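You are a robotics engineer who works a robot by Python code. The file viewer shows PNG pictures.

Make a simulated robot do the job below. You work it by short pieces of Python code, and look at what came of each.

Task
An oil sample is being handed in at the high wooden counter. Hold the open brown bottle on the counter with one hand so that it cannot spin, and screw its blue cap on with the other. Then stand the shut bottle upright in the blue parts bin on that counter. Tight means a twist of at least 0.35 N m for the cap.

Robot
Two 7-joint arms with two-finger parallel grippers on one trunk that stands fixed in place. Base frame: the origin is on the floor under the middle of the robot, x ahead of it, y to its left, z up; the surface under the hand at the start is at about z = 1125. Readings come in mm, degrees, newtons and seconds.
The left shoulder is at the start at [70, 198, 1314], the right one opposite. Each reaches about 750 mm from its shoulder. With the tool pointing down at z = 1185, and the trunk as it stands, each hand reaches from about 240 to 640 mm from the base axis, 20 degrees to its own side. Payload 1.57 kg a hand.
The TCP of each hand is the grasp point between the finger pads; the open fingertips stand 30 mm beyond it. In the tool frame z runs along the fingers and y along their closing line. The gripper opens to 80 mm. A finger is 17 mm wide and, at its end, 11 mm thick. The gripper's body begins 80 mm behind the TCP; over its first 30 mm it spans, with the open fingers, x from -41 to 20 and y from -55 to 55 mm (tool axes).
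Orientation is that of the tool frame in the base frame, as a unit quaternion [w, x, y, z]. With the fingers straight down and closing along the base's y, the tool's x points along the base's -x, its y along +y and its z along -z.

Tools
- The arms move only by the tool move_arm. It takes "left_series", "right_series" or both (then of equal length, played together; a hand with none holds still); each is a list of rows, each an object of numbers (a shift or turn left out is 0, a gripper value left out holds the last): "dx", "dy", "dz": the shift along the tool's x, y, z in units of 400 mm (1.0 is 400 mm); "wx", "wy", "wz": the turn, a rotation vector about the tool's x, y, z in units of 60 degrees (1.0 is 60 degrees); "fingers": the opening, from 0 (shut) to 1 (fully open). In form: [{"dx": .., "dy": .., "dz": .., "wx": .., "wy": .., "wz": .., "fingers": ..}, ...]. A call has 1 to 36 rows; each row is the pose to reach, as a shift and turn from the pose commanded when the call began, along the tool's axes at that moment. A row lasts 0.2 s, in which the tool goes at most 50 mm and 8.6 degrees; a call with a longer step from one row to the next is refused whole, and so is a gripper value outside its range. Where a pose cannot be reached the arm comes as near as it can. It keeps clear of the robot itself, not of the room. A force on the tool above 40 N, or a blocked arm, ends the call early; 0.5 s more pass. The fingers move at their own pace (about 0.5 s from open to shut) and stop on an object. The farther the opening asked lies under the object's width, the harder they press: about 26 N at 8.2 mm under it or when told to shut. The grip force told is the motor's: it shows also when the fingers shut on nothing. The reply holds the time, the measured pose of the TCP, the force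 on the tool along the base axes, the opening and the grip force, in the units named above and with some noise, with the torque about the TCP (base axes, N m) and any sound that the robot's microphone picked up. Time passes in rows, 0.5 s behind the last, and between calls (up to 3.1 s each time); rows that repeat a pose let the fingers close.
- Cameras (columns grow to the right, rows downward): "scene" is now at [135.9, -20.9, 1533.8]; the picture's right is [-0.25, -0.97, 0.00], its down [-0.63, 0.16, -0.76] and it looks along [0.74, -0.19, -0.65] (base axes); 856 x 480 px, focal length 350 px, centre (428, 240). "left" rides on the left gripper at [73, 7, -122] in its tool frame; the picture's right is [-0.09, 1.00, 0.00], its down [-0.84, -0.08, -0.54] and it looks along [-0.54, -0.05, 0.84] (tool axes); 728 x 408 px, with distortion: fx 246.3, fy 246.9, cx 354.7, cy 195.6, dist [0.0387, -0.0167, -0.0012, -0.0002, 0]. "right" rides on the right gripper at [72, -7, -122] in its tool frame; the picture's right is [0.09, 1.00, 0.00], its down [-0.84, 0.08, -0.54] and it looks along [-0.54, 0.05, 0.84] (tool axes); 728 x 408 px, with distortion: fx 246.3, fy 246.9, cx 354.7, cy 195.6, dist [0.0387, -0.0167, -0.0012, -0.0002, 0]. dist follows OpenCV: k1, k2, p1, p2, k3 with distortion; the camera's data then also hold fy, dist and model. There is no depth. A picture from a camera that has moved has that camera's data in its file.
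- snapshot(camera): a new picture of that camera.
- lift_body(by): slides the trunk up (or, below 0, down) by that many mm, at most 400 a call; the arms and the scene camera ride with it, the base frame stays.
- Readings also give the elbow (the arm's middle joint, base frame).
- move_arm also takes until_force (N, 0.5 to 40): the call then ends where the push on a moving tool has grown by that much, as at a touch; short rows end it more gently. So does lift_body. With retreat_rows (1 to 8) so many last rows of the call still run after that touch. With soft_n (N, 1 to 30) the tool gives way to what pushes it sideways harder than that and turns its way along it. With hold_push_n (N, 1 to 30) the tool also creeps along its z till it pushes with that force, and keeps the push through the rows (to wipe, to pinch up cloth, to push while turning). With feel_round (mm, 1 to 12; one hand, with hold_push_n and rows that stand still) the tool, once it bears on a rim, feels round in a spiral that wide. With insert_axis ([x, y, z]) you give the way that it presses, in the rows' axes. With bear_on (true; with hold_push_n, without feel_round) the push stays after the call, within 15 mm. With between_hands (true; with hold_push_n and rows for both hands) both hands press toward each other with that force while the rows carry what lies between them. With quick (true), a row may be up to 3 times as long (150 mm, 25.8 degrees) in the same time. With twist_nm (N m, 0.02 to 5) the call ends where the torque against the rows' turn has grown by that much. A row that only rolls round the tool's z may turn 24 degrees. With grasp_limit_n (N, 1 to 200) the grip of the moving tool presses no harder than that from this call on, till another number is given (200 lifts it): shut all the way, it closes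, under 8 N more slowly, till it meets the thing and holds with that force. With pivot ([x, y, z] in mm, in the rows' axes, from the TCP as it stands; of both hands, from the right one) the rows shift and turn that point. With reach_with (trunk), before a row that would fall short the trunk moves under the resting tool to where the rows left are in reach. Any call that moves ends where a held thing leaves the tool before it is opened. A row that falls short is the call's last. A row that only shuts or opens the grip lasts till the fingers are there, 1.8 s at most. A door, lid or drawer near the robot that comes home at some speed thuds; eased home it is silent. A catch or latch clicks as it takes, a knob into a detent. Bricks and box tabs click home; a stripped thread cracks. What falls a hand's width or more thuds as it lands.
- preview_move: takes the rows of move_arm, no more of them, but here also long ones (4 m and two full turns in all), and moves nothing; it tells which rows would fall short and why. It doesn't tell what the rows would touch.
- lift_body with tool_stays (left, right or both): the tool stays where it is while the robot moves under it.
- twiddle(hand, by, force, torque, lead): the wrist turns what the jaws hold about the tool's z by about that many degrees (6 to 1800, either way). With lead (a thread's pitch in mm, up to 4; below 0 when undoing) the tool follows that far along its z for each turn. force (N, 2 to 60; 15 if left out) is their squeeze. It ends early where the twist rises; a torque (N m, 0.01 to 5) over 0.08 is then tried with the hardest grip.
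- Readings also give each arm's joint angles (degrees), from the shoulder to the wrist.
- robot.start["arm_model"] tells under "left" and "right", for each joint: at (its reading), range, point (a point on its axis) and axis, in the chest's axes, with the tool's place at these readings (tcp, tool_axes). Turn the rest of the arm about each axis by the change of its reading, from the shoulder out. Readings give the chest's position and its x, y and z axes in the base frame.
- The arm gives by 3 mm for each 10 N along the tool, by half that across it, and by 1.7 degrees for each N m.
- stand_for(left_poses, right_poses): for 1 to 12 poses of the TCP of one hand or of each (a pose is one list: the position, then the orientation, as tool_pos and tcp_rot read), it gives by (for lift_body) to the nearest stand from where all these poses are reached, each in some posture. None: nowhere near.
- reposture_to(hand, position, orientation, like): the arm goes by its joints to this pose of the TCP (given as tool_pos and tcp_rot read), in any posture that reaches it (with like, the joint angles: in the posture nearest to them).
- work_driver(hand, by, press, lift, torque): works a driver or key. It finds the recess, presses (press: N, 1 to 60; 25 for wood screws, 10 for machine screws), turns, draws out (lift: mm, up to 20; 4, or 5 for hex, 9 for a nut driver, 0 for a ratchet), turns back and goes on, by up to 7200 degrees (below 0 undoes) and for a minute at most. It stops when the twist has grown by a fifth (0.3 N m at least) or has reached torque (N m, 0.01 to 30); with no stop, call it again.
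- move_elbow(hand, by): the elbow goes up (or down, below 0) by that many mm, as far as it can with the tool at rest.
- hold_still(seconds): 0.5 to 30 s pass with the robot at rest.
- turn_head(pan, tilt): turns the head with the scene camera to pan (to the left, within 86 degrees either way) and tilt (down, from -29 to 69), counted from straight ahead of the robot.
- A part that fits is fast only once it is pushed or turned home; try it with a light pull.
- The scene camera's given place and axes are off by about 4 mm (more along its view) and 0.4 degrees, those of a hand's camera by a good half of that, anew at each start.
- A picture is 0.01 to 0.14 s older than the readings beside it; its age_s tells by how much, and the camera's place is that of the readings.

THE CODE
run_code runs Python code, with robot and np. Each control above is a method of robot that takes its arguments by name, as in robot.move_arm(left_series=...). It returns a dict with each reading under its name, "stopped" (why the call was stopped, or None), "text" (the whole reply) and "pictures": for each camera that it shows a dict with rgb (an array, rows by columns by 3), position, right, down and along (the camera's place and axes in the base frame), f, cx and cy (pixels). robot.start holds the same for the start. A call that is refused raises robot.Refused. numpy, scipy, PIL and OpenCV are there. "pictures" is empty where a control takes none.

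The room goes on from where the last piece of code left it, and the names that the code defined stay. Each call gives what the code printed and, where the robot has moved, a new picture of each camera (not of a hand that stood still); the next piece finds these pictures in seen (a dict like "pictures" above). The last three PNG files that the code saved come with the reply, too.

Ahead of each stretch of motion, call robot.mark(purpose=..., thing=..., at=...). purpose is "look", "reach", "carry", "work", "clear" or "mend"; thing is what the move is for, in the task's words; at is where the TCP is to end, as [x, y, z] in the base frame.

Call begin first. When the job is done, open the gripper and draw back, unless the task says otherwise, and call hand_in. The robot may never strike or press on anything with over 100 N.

Request:
begin()

```text
The code runs in /workdir/runs/start0.
time_s: 0.0
left_tool_pos: [327.4, 214.4, 1463.7]
left_tcp_rot: [0.0, -0.001, 1.0, -0.001]
left_force: [-0.3, 0.1, -0.1]
left_torque: [-0.02, -0.01, 0.01]
left_width: 80.0
left_finger_force: 0.0
left_joint angles: [-1.0, 145.6, 47.5, 88.4, 154.1, -115.2, 41.0]
left_elbow: [93.2, 320.5, 1530.0]
right_tool_pos: [397.7, -118.0, 1466.4]
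right_tcp_rot: [0.0, -0.001, 1.0, 0.0]
right_force: [0.0, -0.3, -0.3]
right_torque: [0.03, 0.02, 0.03]
right_width: 80.0
right_finger_force: 0.0
right_joint angles: [156.8, 19.8, -113.9, 69.0, 147.4, -115.2, 48.8]
right_elbow: [178.0, -257.8, 1532.7]
trunk travel left (down, up): [-888.0, 52.0]
chest position: [1.8, 0.6, 1313.3]
chest axes: [[1.0, 0.0004, -0.0018], [-0.0004, 1.0, -0.0003], [0.0018, 0.0003, 1.0]]
head pan, tilt: [-14.5, 40.1]
at 0 s; pictures: scene, right, left
```

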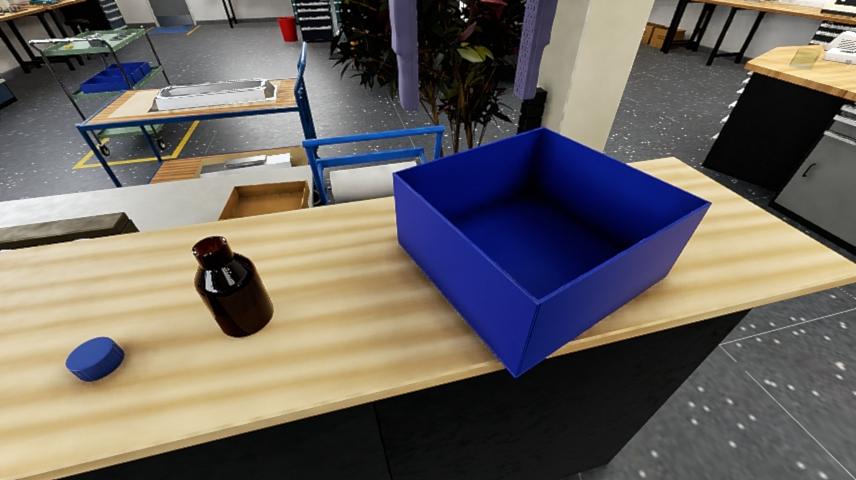

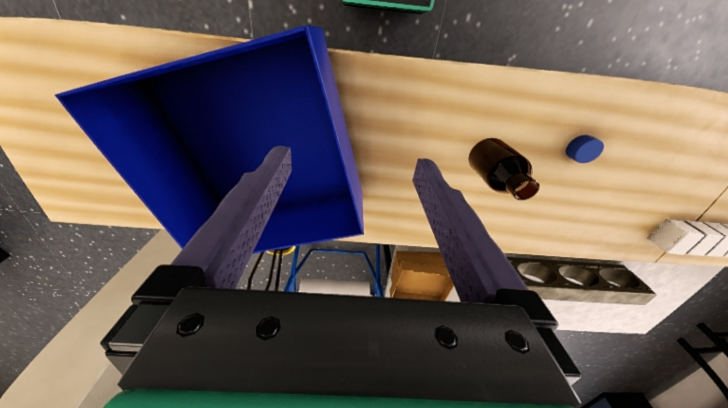

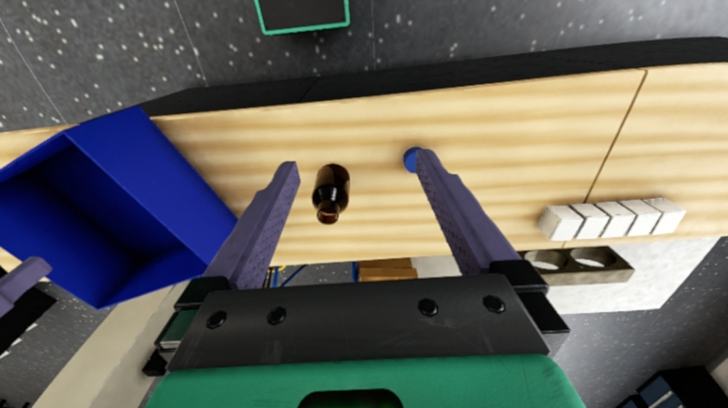

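```python
import numpy as np, cv2, json
from PIL import Image
S=robot.start
print(S.keys())
for k,p in S['pictures'].items():
    print(k,{a:(b if a!='rgb' else b.shape) for a,b in p.items()})
print(S['arm_model'])
def crop(p,x0,y0,x1,y1,s,name):
    im=Image.fromarray(np.array(p['rgb']).astype(np.uint8)).crop((x0,y0,x1,y1)).resize(((x1-x0)*s,(y1-y0)*s),Image.BICUBIC); im.save(name)
P=S['pictures']
crop(P['scene'],40,210,300,400,5,'a.png')
crop(P['right'],450,110,630,220,6,'b.png')
crop(P['left'],290,130,470,240,6,'c.png')
```

```text
dict_keys(['stopped', 'text', 'time_s', 'left_tool_pos', 'left_tcp_rot', 'left_force', 'left_torque', 'left_width', 'left_finger_force', 'left_joint angles', 'left_elbow', 'right_tool_pos', 'right_tcp_rot', 'right_force', 'right_torque', 'right_width', 'right_finger_force', 'right_joint angles', 'right_elbow', 'trunk travel left (down, up)', 'chest position', 'chest axes', 'head pan, tilt', 'pictures', 'arm_model'])
scene {'position': array([ 135.9,  -20.9, 1533.8]), 'right': array([-2.494e-01, -9.684e-01,  8.000e-04]), 'down': array([-0.6253,  0.1604, -0.7638]), 'along': array([ 0.7395, -0.191 , -0.6455]), 'f': 350.5, 'cx': 428.0, 'cy': 240.0, 'age_s': 0.033, 'rgb': (480, 856, 3)}
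right {'position': array([ 325. , -127.1, 1588.5]), 'right': array([-9.170e-02,  9.958e-01,  7.000e-04]), 'down': array([0.8367, 0.0766, 0.5423]), 'along': array([ 0.5399,  0.0503, -0.8402]), 'f': 246.3, 'cx': 354.7, 'cy': 195.6, 'fy': 246.9, 'dist': array([ 0.0387, -0.0167, -0.0012, -0.0002,  0.    ]), 'model': 'radial', 'age_s': 0.023, 'rgb': (408, 728, 3)}
left {'position': array([ 255.9,  219.3, 1587.1]), 'right': array([ 8.91e-02,  9.96e-01, -7.00e-04]), 'down': array([ 0.8364, -0.0745,  0.543 ]), 'along': array([ 0.5407, -0.049 , -0.8397]), 'f': 246.3, 'cx': 354.7, 'cy': 195.6, 'fy': 246.9, 'dist': array([ 0.0387, -0.0167, -0.0012, -0.0002,  0.    ]), 'model': 'radial', 'age_s': 0.039, 'rgb': (408, 728, 3)}
{'left': {'at': [-0.96, 145.64, 47.46, 88.36, 154.12, -115.22, 40.98], 'range': [[-66.0, 170.0], [-23.0, 147.0], [-147.0, 147.0], [2.0, 144.0], [-164.0, 164.0], [-115.0, 115.0], [-172.0, 172.0]], 'point': [[67.6, 133.1, 0.5], [67.6, 197.9, 0.5], [68.5, 240.2, 62.4], [89.7, 321.9, 218.0], [151.7, 284.1, 279.8], [321.6, 212.7, 363.1], [321.8, 212.7, 308.1]], 'axis': [[0.0, -1.0, -0.0003], [0.9999, 0.0, -0.015], [-0.0124, -0.5641, -0.8256], [0.7309, 0.5583, -0.3924], [-0.6824, 0.592, -0.4288], [-0.6545, -0.756, -0.0021], [-0.0037, 0.0004, 1.0]], 'slides': [False, False, False, False, False, False, False], 'tcp': [322.4, 212.6, 153.1], 'tool_axes': [[-1.0, -0.0017, -0.0037], [-0.0017, 1.0, -0.0004], [0.0037, -0.0004, -1.0]]}, 'right': {'at': [156.77, 19.82, -113.94, 69.02, 147.39, -115.16, 48.83], 'range': [[-66.0, 170.0], [-23.0, 147.0], [-147.0, 147.0], [2.0, 144.0], [-164.0, 164.0], [-115.0, 115.0], [-172.0, 172.0]], 'point': [[67.6, -134.0, 0.4], [67.6, -198.8, 0.4], [95.3, -224.2, 65.2], [173.7, -259.7, 220.0], [232.6, -214.9, 280.2], [391.1, -120.5, 363.1], [391.3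, -120.5, 308.1]], 'axis': [[0.0, -1.0, -0.0003], [0.9196, 0.0001, -0.3928], [0.3696, -0.3393, 0.865], [-0.7864, 0.3816, 0.4857], [0.5944, 0.6813, 0.4272], [0.7529, -0.6581, 0.0019], [0.003, 0.0005, -1.0]], 'slides': [False, False, False, False, False, False, False], 'tcp': [391.7, -120.4, 153.1], 'tool_axes': [[-1.0, -0.0002, -0.003], [-0.0002, 1.0, 0.0005], [0.003, 0.0005, -1.0]]}}
at 0 s; pictures: a.png, b.png, c.png
```

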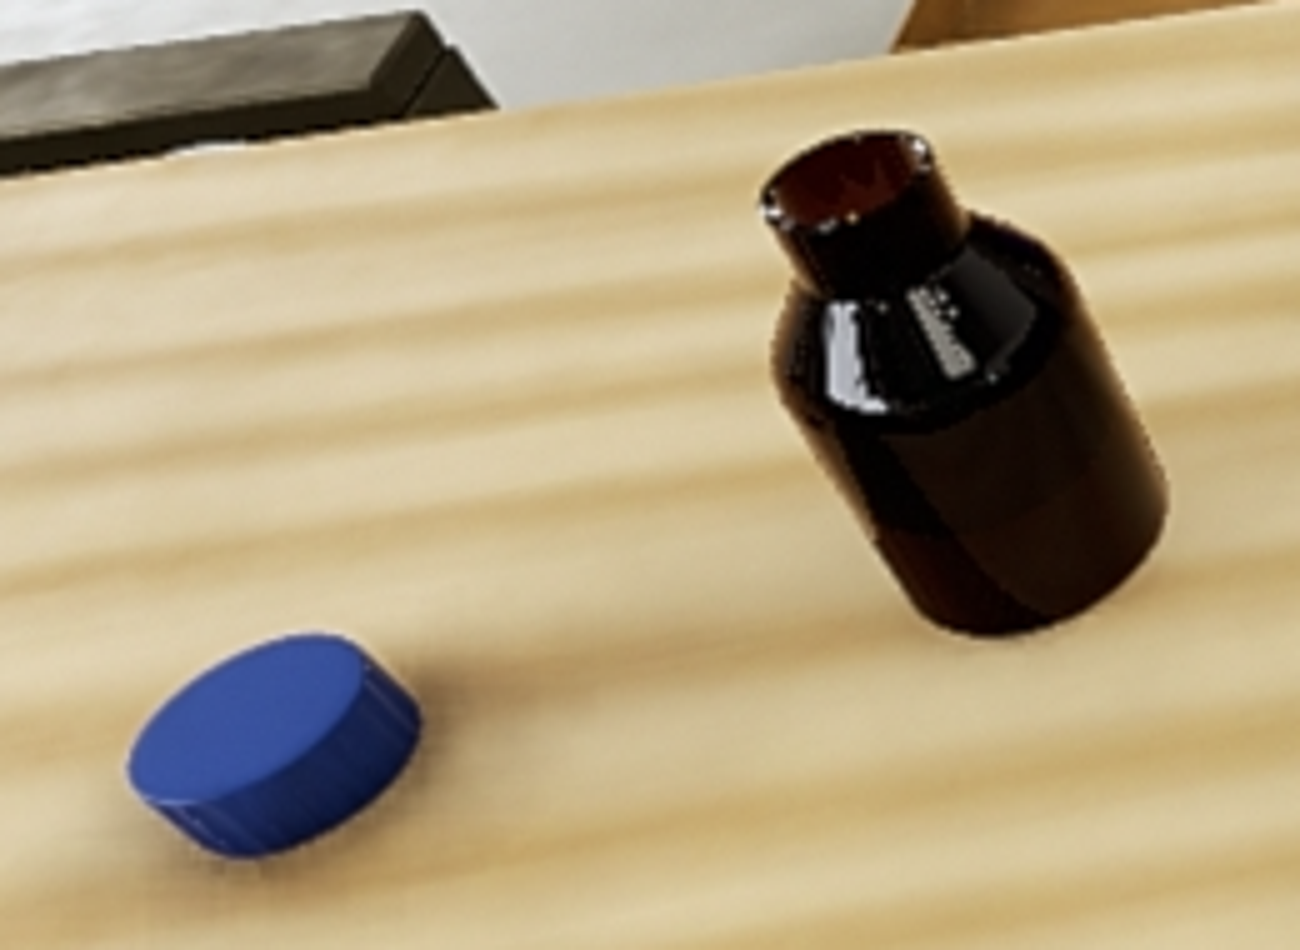

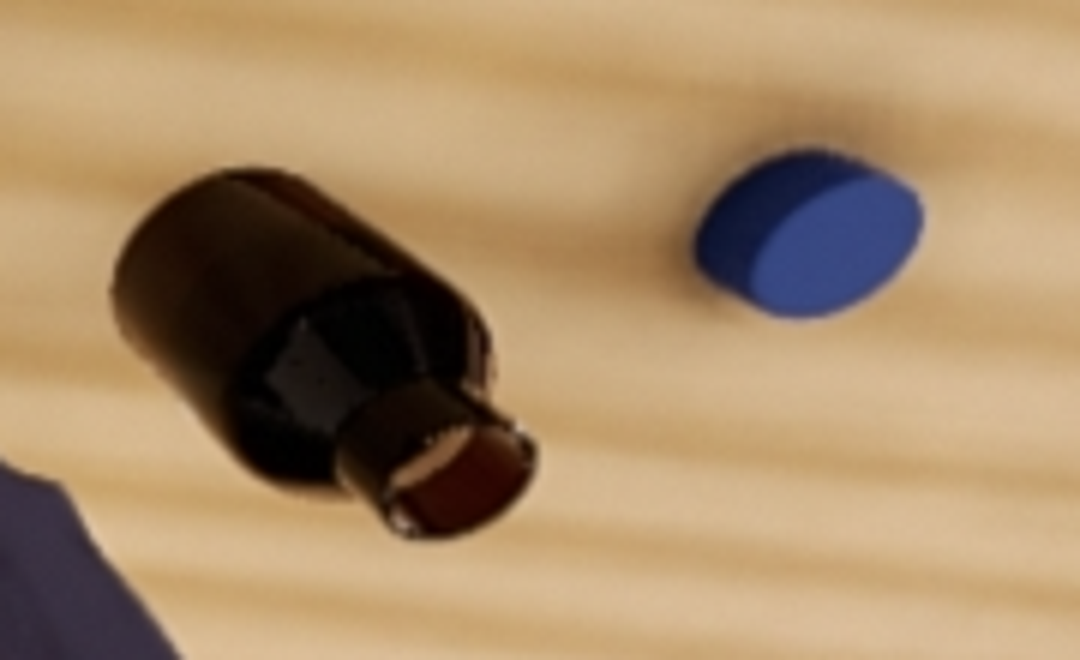

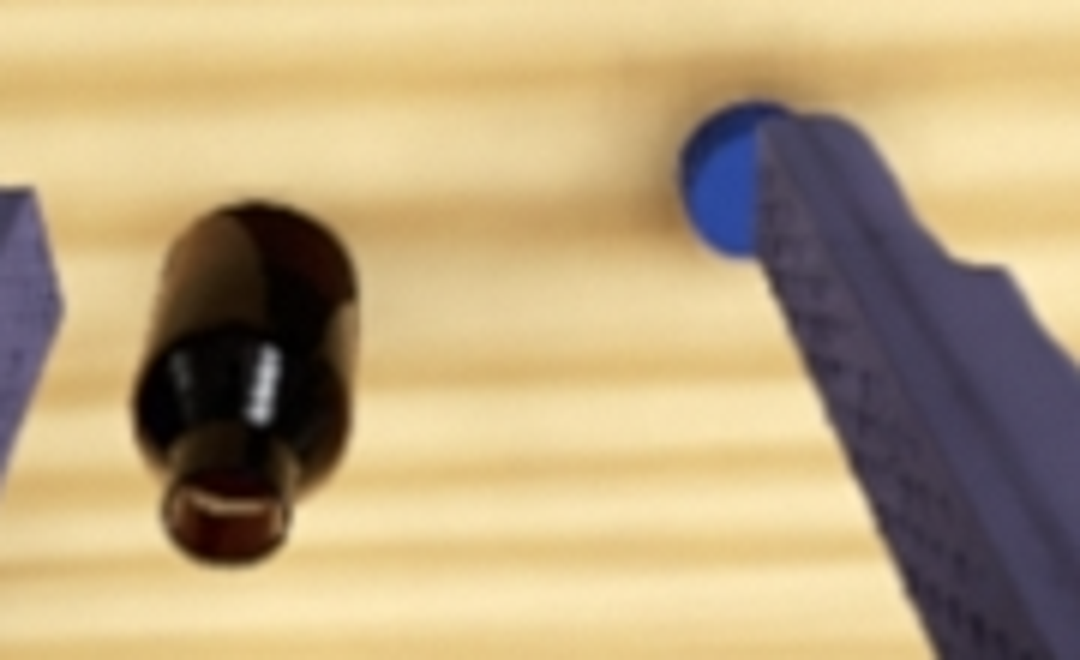

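```python
from scipy.spatial.transform import Rotation as Rot
from scipy.optimize import least_squares
def Kd(p):
    K=np.array([[p['f'],0,p['cx']],[0,p.get('fy',p['f']),p['cy']],[0,0,1.]])
    return K,np.array(p.get('dist',np.zeros(5)),float)
def Rc(p): return np.array([p['right'],p['down'],p['along']]).T
def ray(p,u,v):
    K,d=Kd(p); x=cv2.undistortPoints(np.array([[[u,v]]],float),K,d)[0,0]
    r=Rc(p)@np.array([x[0],x[1],1.]); return np.array(p['position'],float),r/np.linalg.norm(r)
def proj(p,X):
    X=np.atleast_2d(X).astype(float); K,d=Kd(p)
    c=np.linalg.solve(Rc(p),(X-p['position']).T).T
    x=c[:,0]/c[:,2]; y=c[:,1]/c[:,2]; r2=x*x+y*y
    k=1+d[0]*r2+d[1]*r2*r2
    xd=x*k+2*d[2]*x*y+d[3]*(r2+2*x*x); yd=y*k+d[2]*(r2+2*y*y)+2*d[3]*x*y
    return np.c_[K[0,0]*xd+K[0,2],K[1,1]*yd+K[1,2]]
def onz(p,u,v,z):
    o,r=ray(p,u,v); return o+r*(z-o[2])/r[2]
def tri(obs):
    A=np.zeros((3,3));b=np.zeros(3);rs=[]
    for p,u,v in obs:
        o,r=ray(p,u,v);M=np.eye(3)-np.outer(r,r);A+=M;b+=M@o;rs.append((o,M))
    X=np.linalg.solve(A,b); return X.round(1),[round(float(np.linalg.norm(M@(X-o))),1) for o,M in rs]
sc,ri,le=P['scene'],P['right'],P['left']
print('mouth',tri([(sc,40+847/5,210+180/5),(ri,450+463/6,110+482/6),(le,290+227/6,130+518/6)]))
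print('captop',tri([(sc,40+247/5,210+718/5),(ri,450+836/6,110+245/6)]))
# bin corners
print('binA',tri([(sc,393,173),(ri,363,234)]))
print('binB',tri([(sc,537,302),(ri,308,26),(le,63,131)]))
print('binC',tri([(sc,711,203),(ri,56,95)]))
print('binD',tri([(sc,543,127),(le,100,308)]))
print('binBlow',tri([(sc,516,378),(ri,323,29),(le,141,107)]))
for uv in [(0,470),(500,370),(850,265),(100,237),(670,157)]: print(uv,onz(sc,*uv,1125))
for uv in [(545,208),(552,240),(685,212),(660,198)]: print(uv,onz(le,*uv,1125))
```

```text
mouth (array([ 500.4,  152.1, 1263.3]), [2.1, 1.6, 0.6])
captop (array([ 466.5,  318.4, 1155.2]), [1.4, 1.4])
binA (array([ 607.7,  -87. , 1267.6]), [0.6, 0.6])
binB (array([ 326.9, -178.6, 1261.9]), [3.4, 4.2, 4.9])
binC (array([ 419.9, -482.4, 1268.5]), [2.5, 2.5])
binD (array([ 728.1, -405.7, 1252.4]), [6.4, 6.4])
binBlow (array([ 327.9, -179.6, 1116.8]), [5.2, 5.1, 7.0])
(0, 470) [ 361.62786255  369.76765199 1125.        ]
(500, 370) [ 336.79190444 -166.36490525 1125.        ]
(850, 265) [ 366.68435682 -807.7822457  1125.        ]
(100, 237) [ 761.03429354  435.28501932 1125.        ]
(670, 157) [ 766.06868555 -811.59328395 1125.        ]
(545, 208) [ 625.53332976  619.71461072 1125.        ]
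(552, 240) [ 727.62459661  667.89689323 1125.        ]
(685, 212) [ 666.70672207  944.09170614 1125.        ]
(660, 198) [ 620.51626694  862.01258455 1125.        ]
at 0 s; pictures: none, as the robot has not moved
```

```python
from scipy import ndimage as ndi
def contour(p,box,fn,lev,seed):
    x0,y0,x1,y1=box; s=6
    im=np.array(p['rgb']).astype(np.float32)[y0:y1,x0:x1]
    g=fn(im); g=cv2.resize(g,None,fx=s,fy=s,interpolation=cv2.INTER_CUBIC)
    m=ndi.binary_fill_holes(g>lev); lab,n=ndi.label(m); m=lab==lab[int((seed[1]-y0)*s),int((seed[0]-x0)*s)]
    c=max(cv2.findContours(m.astype(np.uint8),cv2.RETR_EXTERNAL,cv2.CHAIN_APPROX_NONE)[0],key=len)[:,0].astype(float)
    return (c+0.5)/s+[x0,y0]   # pixel-edge coordinates
dark=lambda im:-im[...,1]
blue=lambda im:im[...,2]-im[...,0]
cb={'scene':contour(sc,(180,225,290,345),dark,-90,(235,295)),'right':contour(ri,(460,130,548,210),dark,-80,(495,165)),'left':contour(le,(305,155,360,232),dark,-115,(330,190))}
cc={'scene':contour(sc,(55,325,135,390),blue,0,(90,355)),'right':contour(ri,(558,125,612,170),blue,-10,(585,150))}
th=np.linspace(0,2*np.pi,72,endpoint=False)
def circ(x,y,z,r): return np.c_[x+r*np.cos(th),y+r*np.sin(th),np.full(len(th),z)]
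def sdist(p,pts,rings):
    ds=[]
    for a,b in zip(rings[:-1],rings[1:]):
        q=np.vstack([proj(p,a),proj(p,b)])
        from scipy.spatial import ConvexHull
        h=ConvexHull(q); ds.append((pts@h.equations[:,:2].T+h.equations[:,2]).max(1))
    return np.min(ds,0)
def brings(v):
    x,y,z0,R,z1,z2,r,z3=v
    return [circ(x,y,z0,R),circ(x,y,z1,R),circ(x,y,z2,r),circ(x,y,z3,r)]
def res(v):
    out=[sdist(P[k],cb[k][::8]+v[8+2*i:10+2*i],brings(v[:8])) for i,k in enumerate(cb)]
    return np.concatenate(out+[v[8:]*0.7])
f=least_squares(res,[500,152,1125,36,1210,1240,20,1263]+[0]*6,loss='soft_l1',f_scale=0.5); print(f.x.round(1),np.std(f.fun)); vb=f.x
def res2(v):
    return np.concatenate([sdist(P[k],cc[k][::6]+vb[8+2*i:10+2*i],[circ(v[0],v[1],v[2],v[3]),circ(v[0],v[1],v[4],v[3])]) for i,k in enumerate(cc)])
f=least_squares(res2,[466,318,1125,23,1150],loss='soft_l1',f_scale=0.5); print(f.x.round(1),np.std(f.fun)); vc=f.x
```

```text
[ 5.0070e+02  1.5240e+02  1.1270e+03  3.3700e+01  1.2139e+03  1.2394e+03
  1.7300e+01  1.2624e+03 -1.9000e+00  2.0000e-01 -9.0000e-01 -0.0000e+00
  1.0000e-01 -9.0000e-01] 0.5283035373461931
[ 469.7  322.2 1127.3   23.4 1151.6] 0.3944976570317197
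at 0 s; pictures: none, as the robot has not moved
```

```python
np.set_printoptions(suppress=True,linewidth=160)
robot.mark(purpose="look",thing="brown bottle and blue cap",at=[500,152,1200])
r=robot.turn_head(pan=14,tilt=40)
print(r['text'])
sc2=robot.snapshot(camera='scene')['pictures']['scene']
print({a:b for a,b in sc2.items() if a!='rgb'})
print(proj(sc2,[[500,152,1190],[470,322,1140]]))
crop(sc,370,0,580,130,5,'a.png')
```

```text
time_s: 1.3
left_tool_pos: [327.7, 214.1, 1464.0]
left_tcp_rot: [-0.001, -0.001, 1.0, -0.001]
left_force: [-0.1, 0.9, -1.9]
left_torque: [0.0, 0.02, 0.01]
left_width: 80.0
left_finger_force: 0.1
left_joint angles: [-1.1, 145.7, 47.5, 88.2, 154.2, -115.3, 41.0]
left_elbow: [92.3, 324.5, 1531.0]
right_tool_pos: [397.6, -118.0, 1466.3]
right_tcp_rot: [0.0, -0.001, 1.0, 0.0]
right_force: [-0.7, -0.1, 0.4]
right_torque: [-0.01, -0.01, 0.0]
right_width: 80.0
right_finger_force: 0.0
right_joint angles: [156.7, 19.8, -113.9, 69.0, 147.4, -115.2, 48.8]
right_elbow: [178.0, -257.8, 1532.7]
trunk travel left (down, up): [-888.0, 52.0]
chest position: [1.8, 0.5, 1313.3]
chest axes: [[1.0, 0.0, -0.0018], [0.0, 1.0, -0.0002], [0.0018, 0.0002, 1.0]]
head pan, tilt: [14.0, 39.9]
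{'position': array([ 136.3,   21.2, 1534. ]), 'right': array([ 0.2419, -0.9703, -0.0002]), 'down': array([-0.6239, -0.1554, -0.7659]), 'along': array([ 0.7431,  0.1854, -0.643 ]), 'f': 350.5, 'cx': 428.0, 'cy': 240.0, 'age_s': 0.031}
[[401.58620918 251.0170316 ]
 [295.20275115 269.44880305]]
at 1 s; pictures: scene, a.png
```

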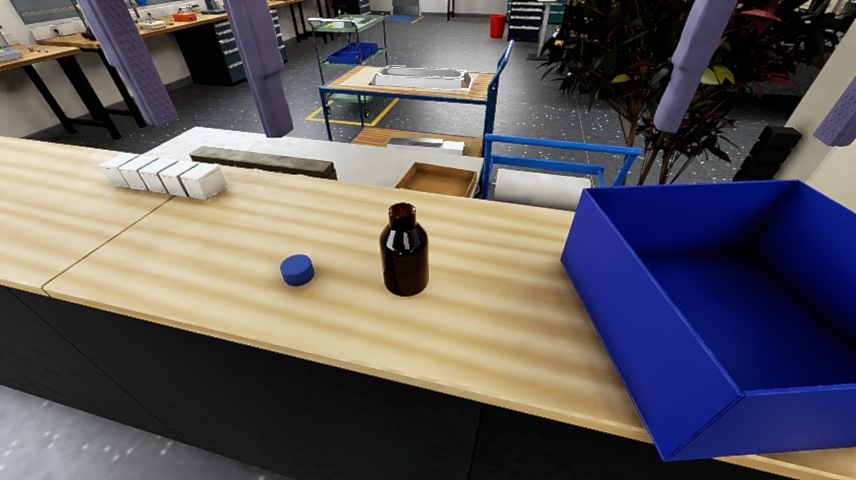

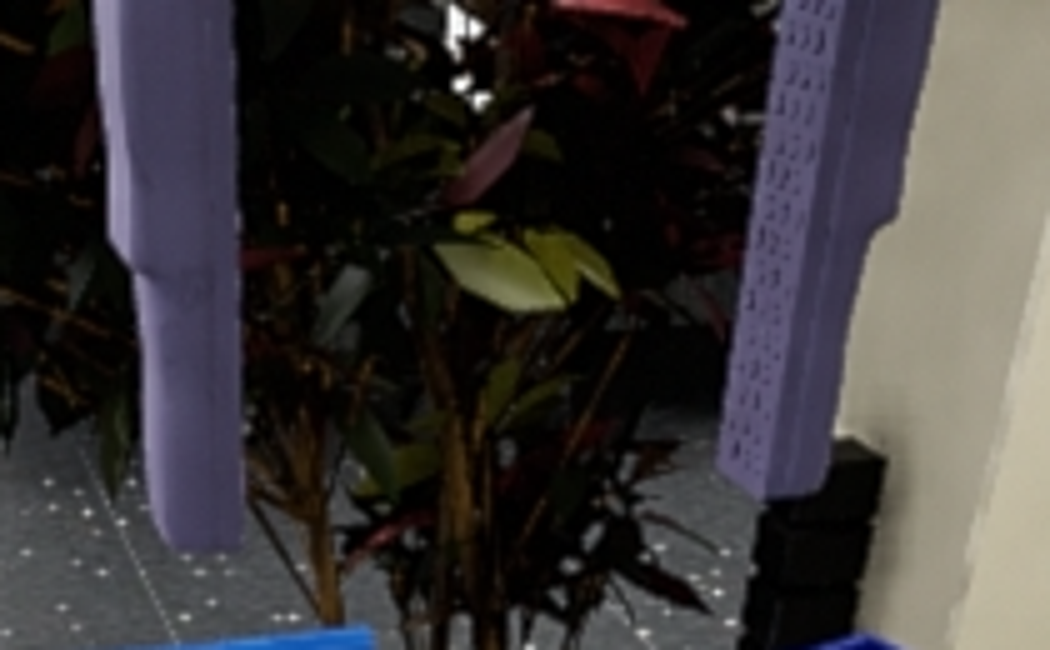

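```python
AM=S['arm_model']; last=r
def fk(h,q,chest=None):
    m=AM[h]; R=np.eye(3); t=np.zeros(3); pts=[]
    for i in range(7):
        p=np.array(m['point'][i]); a=np.array(m['axis'][i]); a=a/np.linalg.norm(a)
        pts.append(R@p+t)
        Ri=Rot.from_rotvec(a*np.radians(q[i]-m['at'][i])).as_matrix()
        t=R@(p-Ri@p)+t; R=R@Ri
    C=np.array(S['chest axes']).T; c=np.array(S['chest position'] if chest is None else chest)
    return C@(R@np.array(m['tcp'])+t)+c, C@R@np.array(m['tool_axes']).T, np.array(pts)@C.T+c
def Rside(yaw,pitch):
    y,p=np.radians([yaw,pitch])
    z=np.array([np.cos(y)*np.cos(p),np.sin(y)*np.cos(p),-np.sin(p)]); yy=np.array([-np.sin(y),np.cos(y),0])
    return np.c_[np.cross(yy,z),yy,z]
def ik(h,p,R,q0,chest=None,w=0.01,elb=None):
    lo,hi=np.array(AM[h]['range']).T
    def f(q):
        pp,RR,pts=fk(h,q,chest)
        e=[pp-p,np.degrees(Rot.from_matrix(RR@R.T).as_rotvec())*3,(q-q0)*w]
        if elb is not None: e.append([(pts[3,2]-elb)*0.05])
        return np.concatenate(e)
    s=least_squares(f,np.clip(q0,lo+.01,hi-.01),bounds=(lo,hi)); return s.x,np.linalg.norm(s.fun[:6])
def quatR(q): return Rot.from_quat([q[1],q[2],q[3],q[0]]).as_matrix()
def pose(r,h): return np.array(r[h+'_tool_pos'],float),quatR(r[h+'_tcp_rot'])
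rng=np.random.default_rng(0)
def sols(h,p,R,chest=None,n=14):
    lo,hi=np.array(AM[h]['range']).T; out=[]
    for i in range(n):
        q,e=ik(h,p,R,rng.uniform(lo,hi),chest)
        if e<1: out.append((q,fk(h,q,chest)[2]))
    out.sort(key=lambda a:a[1][3,2])
    for q,pts in out: print('  ',q.round(0),'elbow',pts[3].round(0),'wrist',pts[5].round(0))
B=np.array([500.7,152.4,1190])
for yaw in (45,60):
    R=Rside(yaw,32); print('bottle',yaw); sols('right',B-15*R[:,2],R)
for yaw,b in ((20,(590,-260,1194)),(45,(560,-220,1194))):
    R=Rside(yaw,32); print('bin',yaw); sols('right',np.array(b)-15*R[:,2],R)
print('cap'); sols('left',np.array([470,322,1160.]),Rside(0,90))
print('capon'); sols('left',np.array([500,152,1280.]),Rside(0,90))
```

```text
bottle 45
   [ 22. -23. -40. 107.  -1. -81.  -2.] elbow [ 173.  -84. 1115.] wrist [ 366.   18. 1309.]
   [  29.  -13.  -24.  104. -164.   79.  169.] elbow [ 209. -132. 1115.] wrist [ 366.   17. 1309.]
   [ 69.  20. -80. 114.  29. -60.  54.] elbow [ 299. -259. 1231.] wrist [ 366.   17. 1309.]
   [ 74.  22. -85. 114.  30. -57.  58.] elbow [ 303. -265. 1250.] wrist [ 366.   17. 1309.]
   [  75.   20.  -69.   98. -132.   56. -147.] elbow [ 307. -260. 1259.] wrist [ 366.   17. 1309.]
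   [ 101.   21.  -96.   97. -121.   40. -129.] elbow [ 309. -260. 1358.] wrist [ 366.   17. 1309.]
   [ 108.   21. -117.  114.   29.  -38.   90.] elbow [ 304. -263. 1376.] wrist [ 366.   17. 1309.]
   [ 110.   18. -105.   96. -118.   34. -123.] elbow [ 302. -250. 1392.] wrist [ 366.   17. 1309.]
bottle 60
   [ 26. -23. -30. 106.  17. -86. -18.] elbow [ 191.  -88. 1123.] wrist [ 405.  -13. 1309.]
   [  27.  -23.  -10.   98. -157.   85.  142.] elbow [ 198.  -96. 1124.] wrist [ 405.  -13. 1309.]
   [ 50.  14. -56. 111.  41. -64.  16.] elbow [ 270. -234. 1167.] wrist [ 405.  -13. 1309.]
   [  92.   26.  -92.   90.  -95.   31. -172.] elbow [ 306. -282. 1322.] wrist [ 405.  -13. 1309.]
   [  94.   26.  -95.   90.  -93.   29. -172.] elbow [ 306. -281. 1328.] wrist [ 405.  -13. 1309.]
   [ 118.   20. -131.  105.   10.   -7.  107.] elbow [ 291. -263. 1413.] wrist [ 405.  -13. 1309.]
   [ 120.   18. -132.   96.  -29.    1.  148.] elbow [ 290. -255. 1419.] wrist [ 405.  -13. 1309.]
bin 20
   [ 67.  80. -71. 119.  58. -35.  33.] elbow [ 137. -440. 1295.] wrist [ 411. -325. 1313.]
   [ 78.  81. -82. 119.  58. -34.  34.] elbow [ 137. -440. 1303.] wrist [ 411. -325. 1313.]
   [ 79.  81. -84. 119.  58. -34.  34.] elbow [ 137. -440. 1303.] wrist [ 411. -325. 1313.]
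   [-66. 100.  58. 118.  57. -28.  39.] elbow [ 137. -440. 1328.] wrist [ 411. -325. 1313.]
   [-43. 108.  32.  96. -68.  19. 168.] elbow [ 149. -431. 1364.] wrist [ 411. -325. 1313.]
   [-32. 115.  13.  99. -46.  10. 153.] elbow [ 151. -422. 1394.] wrist [ 411. -325. 1313.]
   [136. -20. 147. 118. 129.  62.  51.] elbow [ 254. -127. 1469.] wrist [ 411. -325. 1313.]
   [ 141.   -8.  147.   96.  -76.  -51. -108.] elbow [ 244. -178. 1494.] wrist [ 411. -325. 1313.]
bin 45
   [  34.    7.   17.  110.   48. -105.  -34.] elbow [ 230. -237. 1124.] wrist [ 425. -355. 1313.]
   [ 79.  78. -84.  91. -49.  40. 126.] elbow [ 149. -436. 1301.] wrist [ 425. -355. 1313.]
   [ 81.  78. -87.  91. -48.  39. 125.] elbow [ 149. -436. 1303.] wrist [ 425. -355. 1313.]
   [ 87.  78. -94.  92. -46.  38. 124.] elbow [ 149. -437. 1307.] wrist [ 425. -355. 1313.]
   [ 110.   77. -121.   93.  -37.   35.  119.] elbow [ 148. -437. 1327.] wrist [ 425. -355. 1313.]
   [ 125.   77. -125.  112.  118.  -32.  -25.] elbow [ 141. -437. 1345.] wrist [ 425. -355. 1313.]
   [-40. 110.  20.  98. -13.  28. 103.] elbow [ 150. -430. 1369.] wrist [ 425. -355. 1313.]
   [ -27.  135.   11.   97. -164.  -28.  -81.] elbow [ 175. -372. 1461.] wrist [ 425. -355. 1313.]
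   [-26. 147. -12. 112.  69.  35.  45.] elbow [ 184. -339. 1487.] wrist [ 425. -355. 1313.]
cap
   [  59.   58.  -40.  102.   78. -115.   35.] elbow [ 207.  400. 1255.] wrist [ 470.  322. 1370.]
   [  99.   65.  -91.   77.  -88.   97. -167.] elbow [ 200.  412. 1333.] wrist [ 470.  322. 1370.]
   [ -44.  125.   32.   78.  -62.   79. -172.] elbow [ 195.  394. 1410.] wrist [ 470.  322. 1370.]
   [129. -23. 124. 100.  56.  71. 119.] elbow [ 266.  122. 1451.] wrist [ 470.  322. 1370.]
   [ 134.  -16.  147.   82. -143.  -66.  -32.] elbow [ 262.  145. 1466.] wrist [ 470.  322. 1370.]
   [-30. 144.  15.  99. 136. -63.  20.] elbow [ 196.  338. 1480.] wrist [ 470.  322. 1370.]
capon
   [ 101.   34.  -72.   86.   99. -115.   56.] elbow [ 285.  316. 1366.] wrist [ 500.  152. 1490.]
   [ 125.   31. -116.   61.  -61.   99. -154.] elbow [ 263.  304. 1434.] wrist [ 500.  152. 1490.]
   [ 134.   26. -135.   63.  -47.   92. -158.] elbow [ 249.  292. 1462.] wrist [ 500.  152. 1490.]
at 1 s; pictures: none, as the robot has not moved
```

```python
from scipy.spatial.transform import Slerp
from scipy.interpolate import CubicSpline, PchipInterpolator
cmd={h:pose(S,h) for h in('left','right')}
def row(h,p,R,f=None):
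    p0,R0=cmd[h]; d=R0.T@(np.array(p)-p0)/400; w=np.degrees(Rot.from_matrix(R0.T@R).as_rotvec())/60
    o=dict(zip(('dx','dy','dz','wx','wy','wz'),map(float,np.r_[d,w])))
    if f is not None:o['fingers']=float(f)
    return o
def ease(n,a=0.3):
    t=(np.arange(n)+.5)/n; v=np.minimum(1,np.minimum(t,1-t)/a); return np.cumsum(v)/v.sum()
def bez(ps,s):
    ps=[np.array(p,float) for p in ps]
    while len(ps)>1: ps=[a+(b-a)*s for a,b in zip(ps[:-1],ps[1:])]
    return ps[0]
def path(h,ctrl,R1,n,f=None,f0=None):
    p0,R0=cmd[h]; ss=np.linspace(0,1,300); pts=np.array([bez([p0]+list(ctrl),s) for s in ss])
    L=np.r_[0,np.cumsum(np.linalg.norm(np.diff(pts,axis=0),axis=1))]+ss*1e-6
    sl=Slerp([0,1],Rot.from_matrix([R0,R1])); out=[]
    for e in ease(n):
        e=min(e,1.); p=np.array([np.interp(e*L[-1],L,pts[:,i]) for i in range(3)])
        out.append((p,sl(e).as_matrix(),None if f is None else (f if f0 is None else f0+(f-f0)*e)))
    return out
def rows(h,pl): return [row(h,*a) for a in pl]
def brief(r):
    print('\n'.join(l for l in r['text'].split('\n') if not l.startswith(('chest axes','head pan'))))
def go(left=None,right=None,**kw):
    global last
    a={}
    if left:a['left_series']=rows('left',left)
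    if right:a['right_series']=rows('right',right)
    last=robot.move_arm(**a,**kw)
    for h,pl in(('left',left),('right',right)):
        if pl: cmd[h]=(np.array(pl[-1][0],float),pl[-1][1]) if not last['stopped'] else pose(last,h)
    brief(last); return last
def pv(left=None,right=None):
    a={}
    if left:a['left_series']=rows('left',left)
    if right:a['right_series']=rows('right',right)
    r=robot.preview_move(**a); print(r['text']); return r
def sim(h,pl,q0=None,chest=None):
    q=np.array(last[h+'_joint angles'] if q0 is None else q0,float)
    for a in pl:
        q,e=ik(h,a[0],a[1],q,chest,w=0.05); pts=fk(h,q,chest)[2]
        print(np.round(a[0]),q.round(0),round(e,1),'elb',pts[3].round(0))
    return q
B=np.array([500.7,152.4,1193]); RR=Rside(42,35); RL=Rside(100,90)
pr=path('right',[B-200*RR[:,2]+[0,0,30],B-105*RR[:,2]],RR,18)
pl=path('left',[[465,318,1370],[469.7,322.2,1215]],RL,18,f=0.85,f0=1)
r=pv(pl,pr); print(r.keys())
sim('right',pr[::3]+[pr[-1],(B-17*RR[:,2],RR)]);print()
nxt=[([469.7,322.2,1160],RL),([475,300,1290],RL),([500,152,1320],RL),([500,152,1275],RL)]
sim('left',pl[::3]+[pl[-1]]+nxt)
r=pv(pl+nxt,pr+[(B-17*RR[:,2],RR)]*4)
```

```text
every row is in reach
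dict_keys(['stopped', 'text', 'every row is in reach', 'pictures'])
[ 397. -116. 1465.] [ 156.   19. -114.   68.  147. -115.   48.] 0.0 elb [ 178. -256. 1533.]
[ 395.  -90. 1444.] [ 159.   23. -113.   81.  146. -103.   50.] 0.0 elb [ 166. -273. 1533.]
[ 393.  -37. 1398.] [ 161.   29. -111.  103.  140.  -81.   52.] 0.1 elb [ 154. -295. 1530.]
[ 398.   16. 1348.] [ 162.   29. -114.  122.  127.  -56.   58.] 0.1 elb [ 152. -299. 1529.]
[ 414.   65. 1295.] [ 154.   27. -121.  134.   88.  -36.   80.] 0.2 elb [ 183. -292. 1518.]
[ 432.   91. 1260.] [ 136.   29. -122.  134.   50.  -38.   94.] 0.1 elb [ 240. -297. 1469.]
[ 437.   95. 1253.] [ 133.   29. -123.  133.   44.  -38.   95.] 0.0 elb [ 249. -297. 1459.]
[ 490.  143. 1203.] [ 119.   16. -123.  114.   36.  -36.   97.] 0.0 elb [ 293. -243. 1419.]

[ 329.  216. 1463.] [  -2.  146.   47.   88.  154. -115.   41.] 0.0 elb [  94.  323. 1531.]
[ 353.  234. 1445.] [  -3.  146.   42.   88.  151. -111.   47.] 0.0 elb [ 102.  324. 1529.]
[ 399.  268. 1401.] [  -8.  146.   33.   87.  147. -103.   60.] 0.0 elb [ 122.  324. 1525.]
[ 438.  298. 1343.] [-14. 147.  26.  87. 144. -93.  78.] 0.0 elb [ 146.  325. 1517.]
[ 463.  317. 1273.] [-20. 147.  20.  90. 143. -81.  98.] 0.0 elb [ 168.  327. 1506.]
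[ 469.  322. 1224.] [-24. 147.  16.  93. 142. -73. 113.] 0.0 elb [ 181.  328. 1498.]
[ 470.  322. 1215.] [-25. 147.  16.  94. 141. -71. 116.] 0.0 elb [ 183.  328. 1496.]
[ 470.  322. 1160.] [-30. 147.  14.  98. 139. -62. 118.] 0.0 elb [ 197.  331. 1485.]
[ 475  300 1290] [-24. 147.  27.  85. 141. -85. 119.] 0.1 elb [ 180.  324. 1501.]
[ 500  152 1320] [ -61.  147.   91.   81.  112. -109.  152.] 3.7 elb [ 266.  311. 1421.]
[ 500  152 1275] [ -65.  145.   89.   86.  110. -104.  153.] 0.0 elb [ 269.  321. 1405.]
left hand would fall short: row 21 (row 21: joint 2 at its end (1 is at the shoulder); short by 9.0 mm and 0.0 degrees; another posture of the arm reaches the last pose; with reach_with the robot looks for a place from which the rows are in reach)
at 1 s; pictures: scene
```

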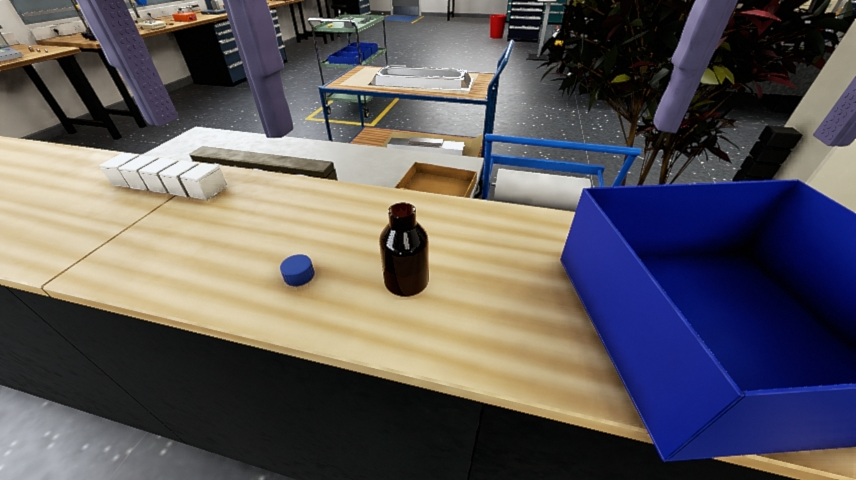

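```python
q0=np.array(last['left_joint angles'])
pre=np.array([469.7,322.2,1220])
RL=Rside(90,90)
for g in ([90,70,-70,100,100,-100,120],[110,62,-90,100,115,-90,120],[135,50,-120,100,130,-80,120]):
    q,e=ik('left',pre,RL,np.array(g,float)); print('target',q.round(0),e, fk('left',q)[2][3].round(0))
    for s in np.linspace(0,1,7):
        p,R,pts=fk('left',q0+(q-q0)*s); print('    ',p.round(0),R[:,2].round(2),pts[3].round(0))
    sim('left',[([469.7,322.2,1160],RL),([475,300,1290],RL),([500,152,1320],RL),([500,152,1275],RL)],q)
```

```text
target [  94.   64.  -73.   99.   95. -110.  126.] 0.0006893115429505023 [ 204.  410. 1330.]
     [ 325.  213. 1466.] [-0. -0. -1.] [  92.  322. 1531.]
     [ 314.  339. 1458.] [ 0.13 -0.11 -0.99] [  48.  376. 1491.]
     [ 306.  425. 1401.] [ 0.18 -0.22 -0.96] [  31.  417. 1432.]
     [ 324.  455. 1322.] [ 0.15 -0.32 -0.94] [  47.  442. 1373.]
     [ 369.  434. 1255.] [ 0.07 -0.34 -0.94] [  90.  449. 1329.]
     [ 422.  381. 1220.] [-0.01 -0.24 -0.97] [ 148.  437. 1314.]
     [ 470.  322. 1220.] [ 0. -0. -1.] [ 204.  410. 1330.]
[ 470.  322. 1160.] [  87.   67.  -76.  103.   91. -101.  126.] 0.0 elb [ 193.  417. 1314.]
[ 475  300 1290] [ 110.   56.  -81.   90.  102. -115.  128.] 0.1 elb [ 221.  390. 1374.]
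[ 500  152 1320] [ 113.   31.  -80.   79.  106. -114.  143.] 0.0 elb [ 277.  305. 1406.]
[ 500  152 1275] [ 108.   36.  -82.   87.  105. -109.  145.] 0.0 elb [ 276.  321. 1386.]
target [ 113.   64.  -96.   98.  102. -103.  125.] 0.0005336998116173542 [ 194.  411. 1362.]
     [ 325.  213. 1466.] [-0. -0. -1.] [  92.  322. 1531.]
     [ 311.  346. 1458.] [ 0.16 -0.14 -0.98] [  40.  376. 1489.]
     [ 302.  432. 1393.] [ 0.22 -0.28 -0.93] [  20.  418. 1426.]
     [ 328.  451. 1308.] [ 0.19 -0.41 -0.89] [  40.  443. 1364.]
     [ 379.  416. 1244.] [ 0.09 -0.43 -0.9 ] [  89.  449. 1327.]
     [ 430.  360. 1215.] [-0.01 -0.3  -0.95] [ 148.  437. 1327.]
     [ 470.  322. 1220.] [ 0. -0. -1.] [ 194.  411. 1362.]
[ 470.  322. 1160.] [ 107.   67. -100.  102.   98.  -94.  125.] 0.0 elb [ 189.  417. 1345.]
[ 475  300 1290] [ 119.   56.  -93.   90.  107. -111.  127.] 0.0 elb [ 213.  390. 1391.]
[ 500  152 1320] [ 119.   31.  -90.   78.  112. -110.  141.] 0.0 elb [ 268.  305. 1425.]
[ 500  152 1275] [ 115.   35.  -92.   86.  110. -104.  143.] 0.0 elb [ 268.  321. 1407.]
target [ 140.   57. -131.   97.  115.  -90.  121.] 0.000725060839737873 [ 182.  397. 1419.]
     [ 325.  213. 1466.] [-0. -0. -1.] [  92.  322. 1531.]
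     [ 307.  356. 1453.] [ 0.19 -0.21 -0.96] [  29.  382. 1481.]
     [ 308.  433. 1373.] [ 0.27 -0.43 -0.86] [  13.  425. 1406.]
     [ 353.  421. 1283.] [ 0.21 -0.59 -0.78] [  47.  447. 1344.]
     [ 410.  356. 1228.] [ 0.07 -0.6  -0.8 ] [ 110.  446. 1324.]
     [ 448.  304. 1207.] [-0.03 -0.39 -0.92] [ 165.  427. 1354.]
     [ 470.  322. 1220.] [ 0. -0. -1.] [ 182.  397. 1419.]
[ 470.  322. 1160.] [ 135.   59. -135.  102.  110.  -82.  122.] 0.0 elb [ 185.  403. 1401.]
[ 475  300 1290] [ 142.   49. -126.   88.  121.  -98.  121.] 0.0 elb [ 192.  373. 1446.]
[ 500  152 1320] [ 136.   26. -117.   76.  130.  -97.  133.] 0.0 elb [ 241.  285. 1476.]
[ 500  152 1275] [ 135.   29. -119.   84.  128.  -90.  135.] 0.0 elb [ 243.  298. 1466.]
at 1 s; pictures: none, as the robot has not moved
```

```python
for cz in (1313,1363):
    ch=[1.8,.5,cz]; print('chest',cz)
    for z in (1300,1285,1272):
        out=[]
        for q1 in (-66,-62,-58,-54,-50,-46,-42):
            def f(x):
                q=np.r_[q1,x]; pp,Rr,_=fk('left',q,ch)
                return np.r_[pp-[497.5,151,z+2],np.degrees(Rot.from_matrix(Rr@RL.T).as_rotvec())*3]
            s=least_squares(f,[145,80,86,115,-100,140]); out.append((q1,round(s.x[0],1),round(s.x[4]),round(s.x[5])))
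        print(z,[tuple(map(float,o)) for o in out])
pl=path('left',[[465,318,1370],[469.7,322.2,1215]],RL,18,f=0.85,f0=1)
nxt=[([469.7,322.2,1160],RL),([475,300,1290],RL),([500,152,1302],RL),([500,152,1290],RL),([500,152,1275],RL)]
r=pv(pl+nxt,pr+[(B-17*RR[:,2],RR)]*5)
```

```text
chest 1313
1300 [(-66.0, 146.3, -110.0, 143.0), (-62.0, 146.5, -107.0, 142.0), (-58.0, 147.0, -104.0, 141.0), (-54.0, 147.9, -102.0, 139.0), (-50.0, 149.3, -99.0, 138.0), (-46.0, 151.2, -96.0, 136.0), (-42.0, 153.7, -93.0, 133.0)]
1285 [(-66.0, 145.0, -107.0, 144.0), (-62.0, 145.3, -104.0, 143.0), (-58.0, 146.0, -102.0, 141.0), (-54.0, 147.0, -99.0, 140.0), (-50.0, 148.5, -96.0, 138.0), (-46.0, 150.5, -93.0, 136.0), (-42.0, 153.2, -90.0, 133.0)]
1272 [(-66.0, 144.0, -105.0, 144.0), (-62.0, 144.4, -102.0, 143.0), (-58.0, 145.2, -99.0, 142.0), (-54.0, 146.4, -97.0, 140.0), (-50.0, 148.0, -94.0, 138.0), (-46.0, 150.1, -91.0, 136.0), (-42.0, 153.0, -88.0, 134.0)]
chest 1363
1300 [(-66.0, 142.7, -101.0, 144.0), (-62.0, 143.3, -98.0, 143.0), (-58.0, 144.2, -95.0, 142.0), (-54.0, 145.6, -93.0, 140.0), (-50.0, 147.4, -90.0, 139.0), (-46.0, 149.8, -87.0, 137.0), (-42.0, 153.0, -84.0, 134.0)]
1285 [(-66.0, 142.0, -98.0, 144.0), (-62.0, 142.7, -95.0, 143.0), (-58.0, 143.8, -93.0, 142.0), (-54.0, 145.3, -90.0, 141.0), (-50.0, 147.3, -87.0, 139.0), (-46.0, 149.9, -84.0, 137.0), (-42.0, 153.3, -81.0, 134.0)]
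1272 [(-66.0, 141.5, -96.0, 144.0), (-62.0, 142.3, -93.0, 143.0), (-58.0, 143.5, -90.0, 142.0), (-54.0, 145.2, -87.0, 141.0), (-50.0, 147.3, -84.0, 139.0), (-46.0, 150.1, -81.0, 137.0), (-42.0, 153.8, -78.0, 134.0)]
every row is in reach
at 1 s; pictures: scene
```

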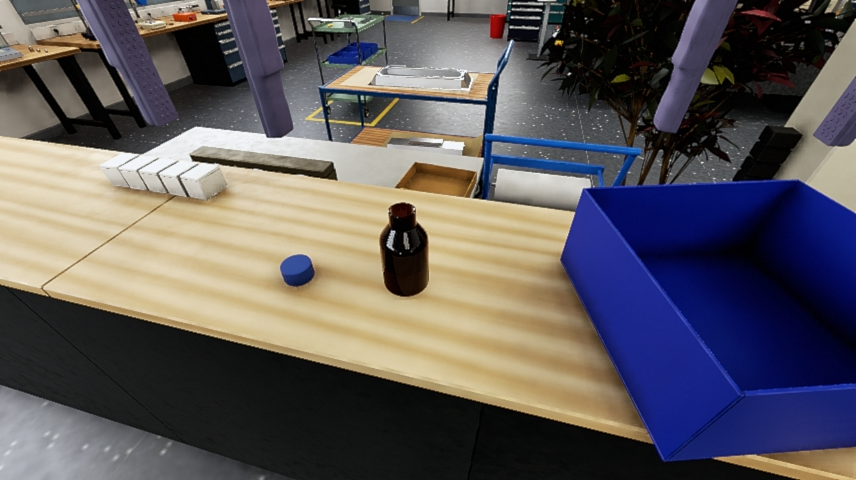

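```python
robot.mark(purpose="reach",thing="open brown bottle",at=list(map(float,(B-17*RR[:,2]).round())))
last=robot.lift_body(by=48,tool_stays='both'); brief(last)
cmd={h:pose(last,h) for h in('left','right')}
pr=path('right',[B-200*RR[:,2]+[0,0,30],B-95*RR[:,2]],RR,16)
r=pv(right=pr)
if 'every row is in reach' in r['text']: r=go(right=pr)
```

```text
time_s: 2.6
left_tool_pos: [328.5, 212.6, 1464.7]
left_tcp_rot: [-0.001, -0.001, 1.0, -0.001]
left_force: [0.0, -0.4, 0.4]
left_torque: [0.01, 0.0, 0.03]
left_width: 80.0
left_finger_force: 0.0
left_joint angles: [1.6, 140.1, 44.1, 101.9, 152.5, -107.3, 43.4]
left_elbow: [82.7, 341.9, 1570.3]
right_tool_pos: [397.2, -120.7, 1464.2]
right_tcp_rot: [0.0, -0.001, 1.0, 0.0]
right_force: [0.3, 0.8, -0.5]
right_torque: [-0.03, 0.0, 0.0]
right_width: 80.0
right_finger_force: 0.1
right_joint angles: [157.5, 25.9, -116.8, 84.2, 147.1, -105.8, 51.6]
right_elbow: [173.9, -287.6, 1576.2]
trunk travel left (down, up): [-936.0, 4.0]
chest position: [2.9, 1.7, 1361.2]
every row is in reach
time_s: 6.7
left_tool_pos: [328.4, 213.9, 1464.7]
left_tcp_rot: [-0.001, -0.001, 1.0, -0.001]
left_force: [0.7, -0.6, 0.2]
left_torque: [0.0, 0.01, 0.01]
left_width: 80.0
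left_finger_force: 0.0
left_joint angles: [1.6, 140.1, 44.1, 101.8, 152.5, -107.4, 43.4]
left_elbow: [82.7, 341.9, 1570.3]
right_tool_pos: [442.1, 100.8, 1251.4]
right_tcp_rot: [0.43, -0.319, 0.829, 0.164]
right_force: [-0.2, 0.0, -0.8]
right_torque: [-0.01, 0.0, 0.01]
right_width: 80.0
right_finger_force: 0.2
right_joint angles: [120.8, 27.0, -123.9, 130.9, 30.3, -42.4, 99.2]
right_elbow: [277.7, -290.1, 1468.5]
right joints allow a turn about the tool's z of: [150.0, -320.0]
trunk travel left (down, up): [-936.0, 4.0]
chest position: [3.2, 2.0, 1361.0]
at 7 s; pictures: scene, right
```

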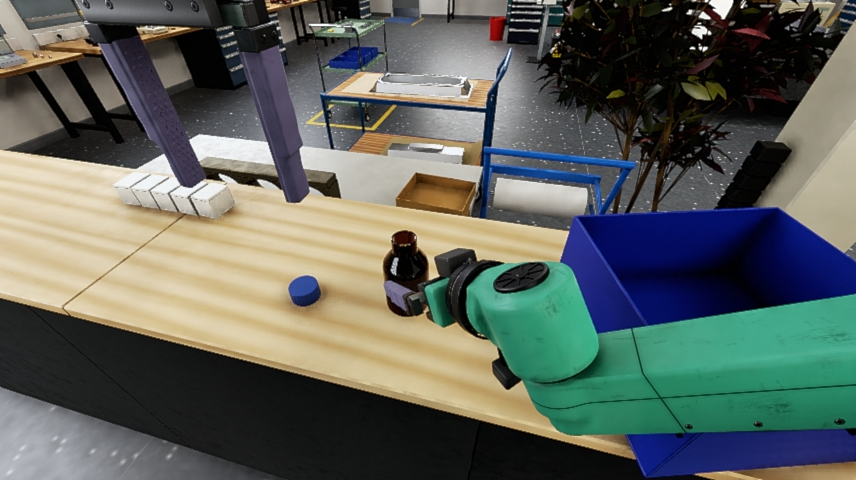

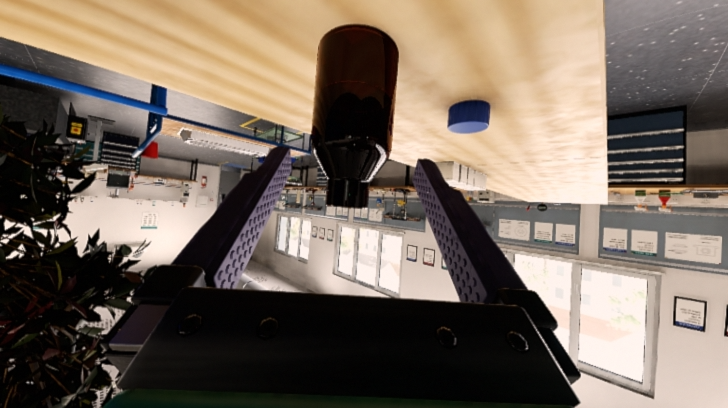

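```python
ri2=seen['right']; sc3=seen['scene']
def overlay(p,rings,box,s,name,gain=1.0,gamma=1.0):
    x0,y0,x1,y1=box
    im=np.array(p['rgb']).astype(np.float32)[y0:y1,x0:x1]
    im=np.clip(255*(im/255)**gamma*gain,0,255).astype(np.uint8)
    im=cv2.resize(im,None,fx=s,fy=s,interpolation=cv2.INTER_CUBIC)
    for g in rings:
        for u,v in (proj(p,g)-[x0,y0])*s: cv2.circle(im,(int(u),int(v)),1,(0,255,0),-1)
    Image.fromarray(im).save(name)
overlay(ri2,brings(vb[:8])+[circ(vc[0],vc[1],vc[2],vc[3]),circ(vc[0],vc[1],vc[4],vc[3])],(270,10,510,220),5,'a.png',gamma=0.7)
c2=contour(ri2,(300,15,410,135),dark,-75,(355,80)); c2=c2[c2[:,1]<128]
c3=contour(sc2,(370,198,440,305),dark,-90,(405,270))
views=[(sc,cb['scene'],.5),(ri,cb['right'],1),(le,cb['left'],1),(ri2,c2,1),(sc2,c3,.5)]
def res(v):
    out=[sdist(p,c[::8]+v[8+2*i:10+2*i],brings(v[:8])) for i,(p,c,w) in enumerate(views)]
    return np.concatenate(out+[v[8:]*np.repeat([w for _,_,w in views],2)*2])
f=least_squares(res,list(vb[:8])+[0]*10,loss='soft_l1',f_scale=0.5); print(f.x.round(1),np.std(f.fun)); vb2=f.x
f=least_squares(lambda v:sdist(ri2,c2[::4],brings([v[0],v[1],v[2],vb2[3],*vb2[4:8]])),vb2[:3]);print(f.x)
# finger tips as the right camera sees them
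p,R=pose(last,'right')
tips=[np.array([p+R@[x,y,z] for x in(-8.5,8.5) for z in np.linspace(-30,30,13)]) for y in(-40,40)]
overlay(ri2,tips,(240,130,470,260),5,'b.png',gamma=0.6)
```

```text
[ 499.4  148.1 1125.7   34.  1212.2 1238.8   17.3 1261.4    1.9    1.    -3.4   -1.2   -2.2   -1.7    0.1    0.1   -0.5    1.8] 0.6039103721911042
[ 498.45832064  147.15961871 1126.64305844]
at 7 s; pictures: a.png, b.png
```

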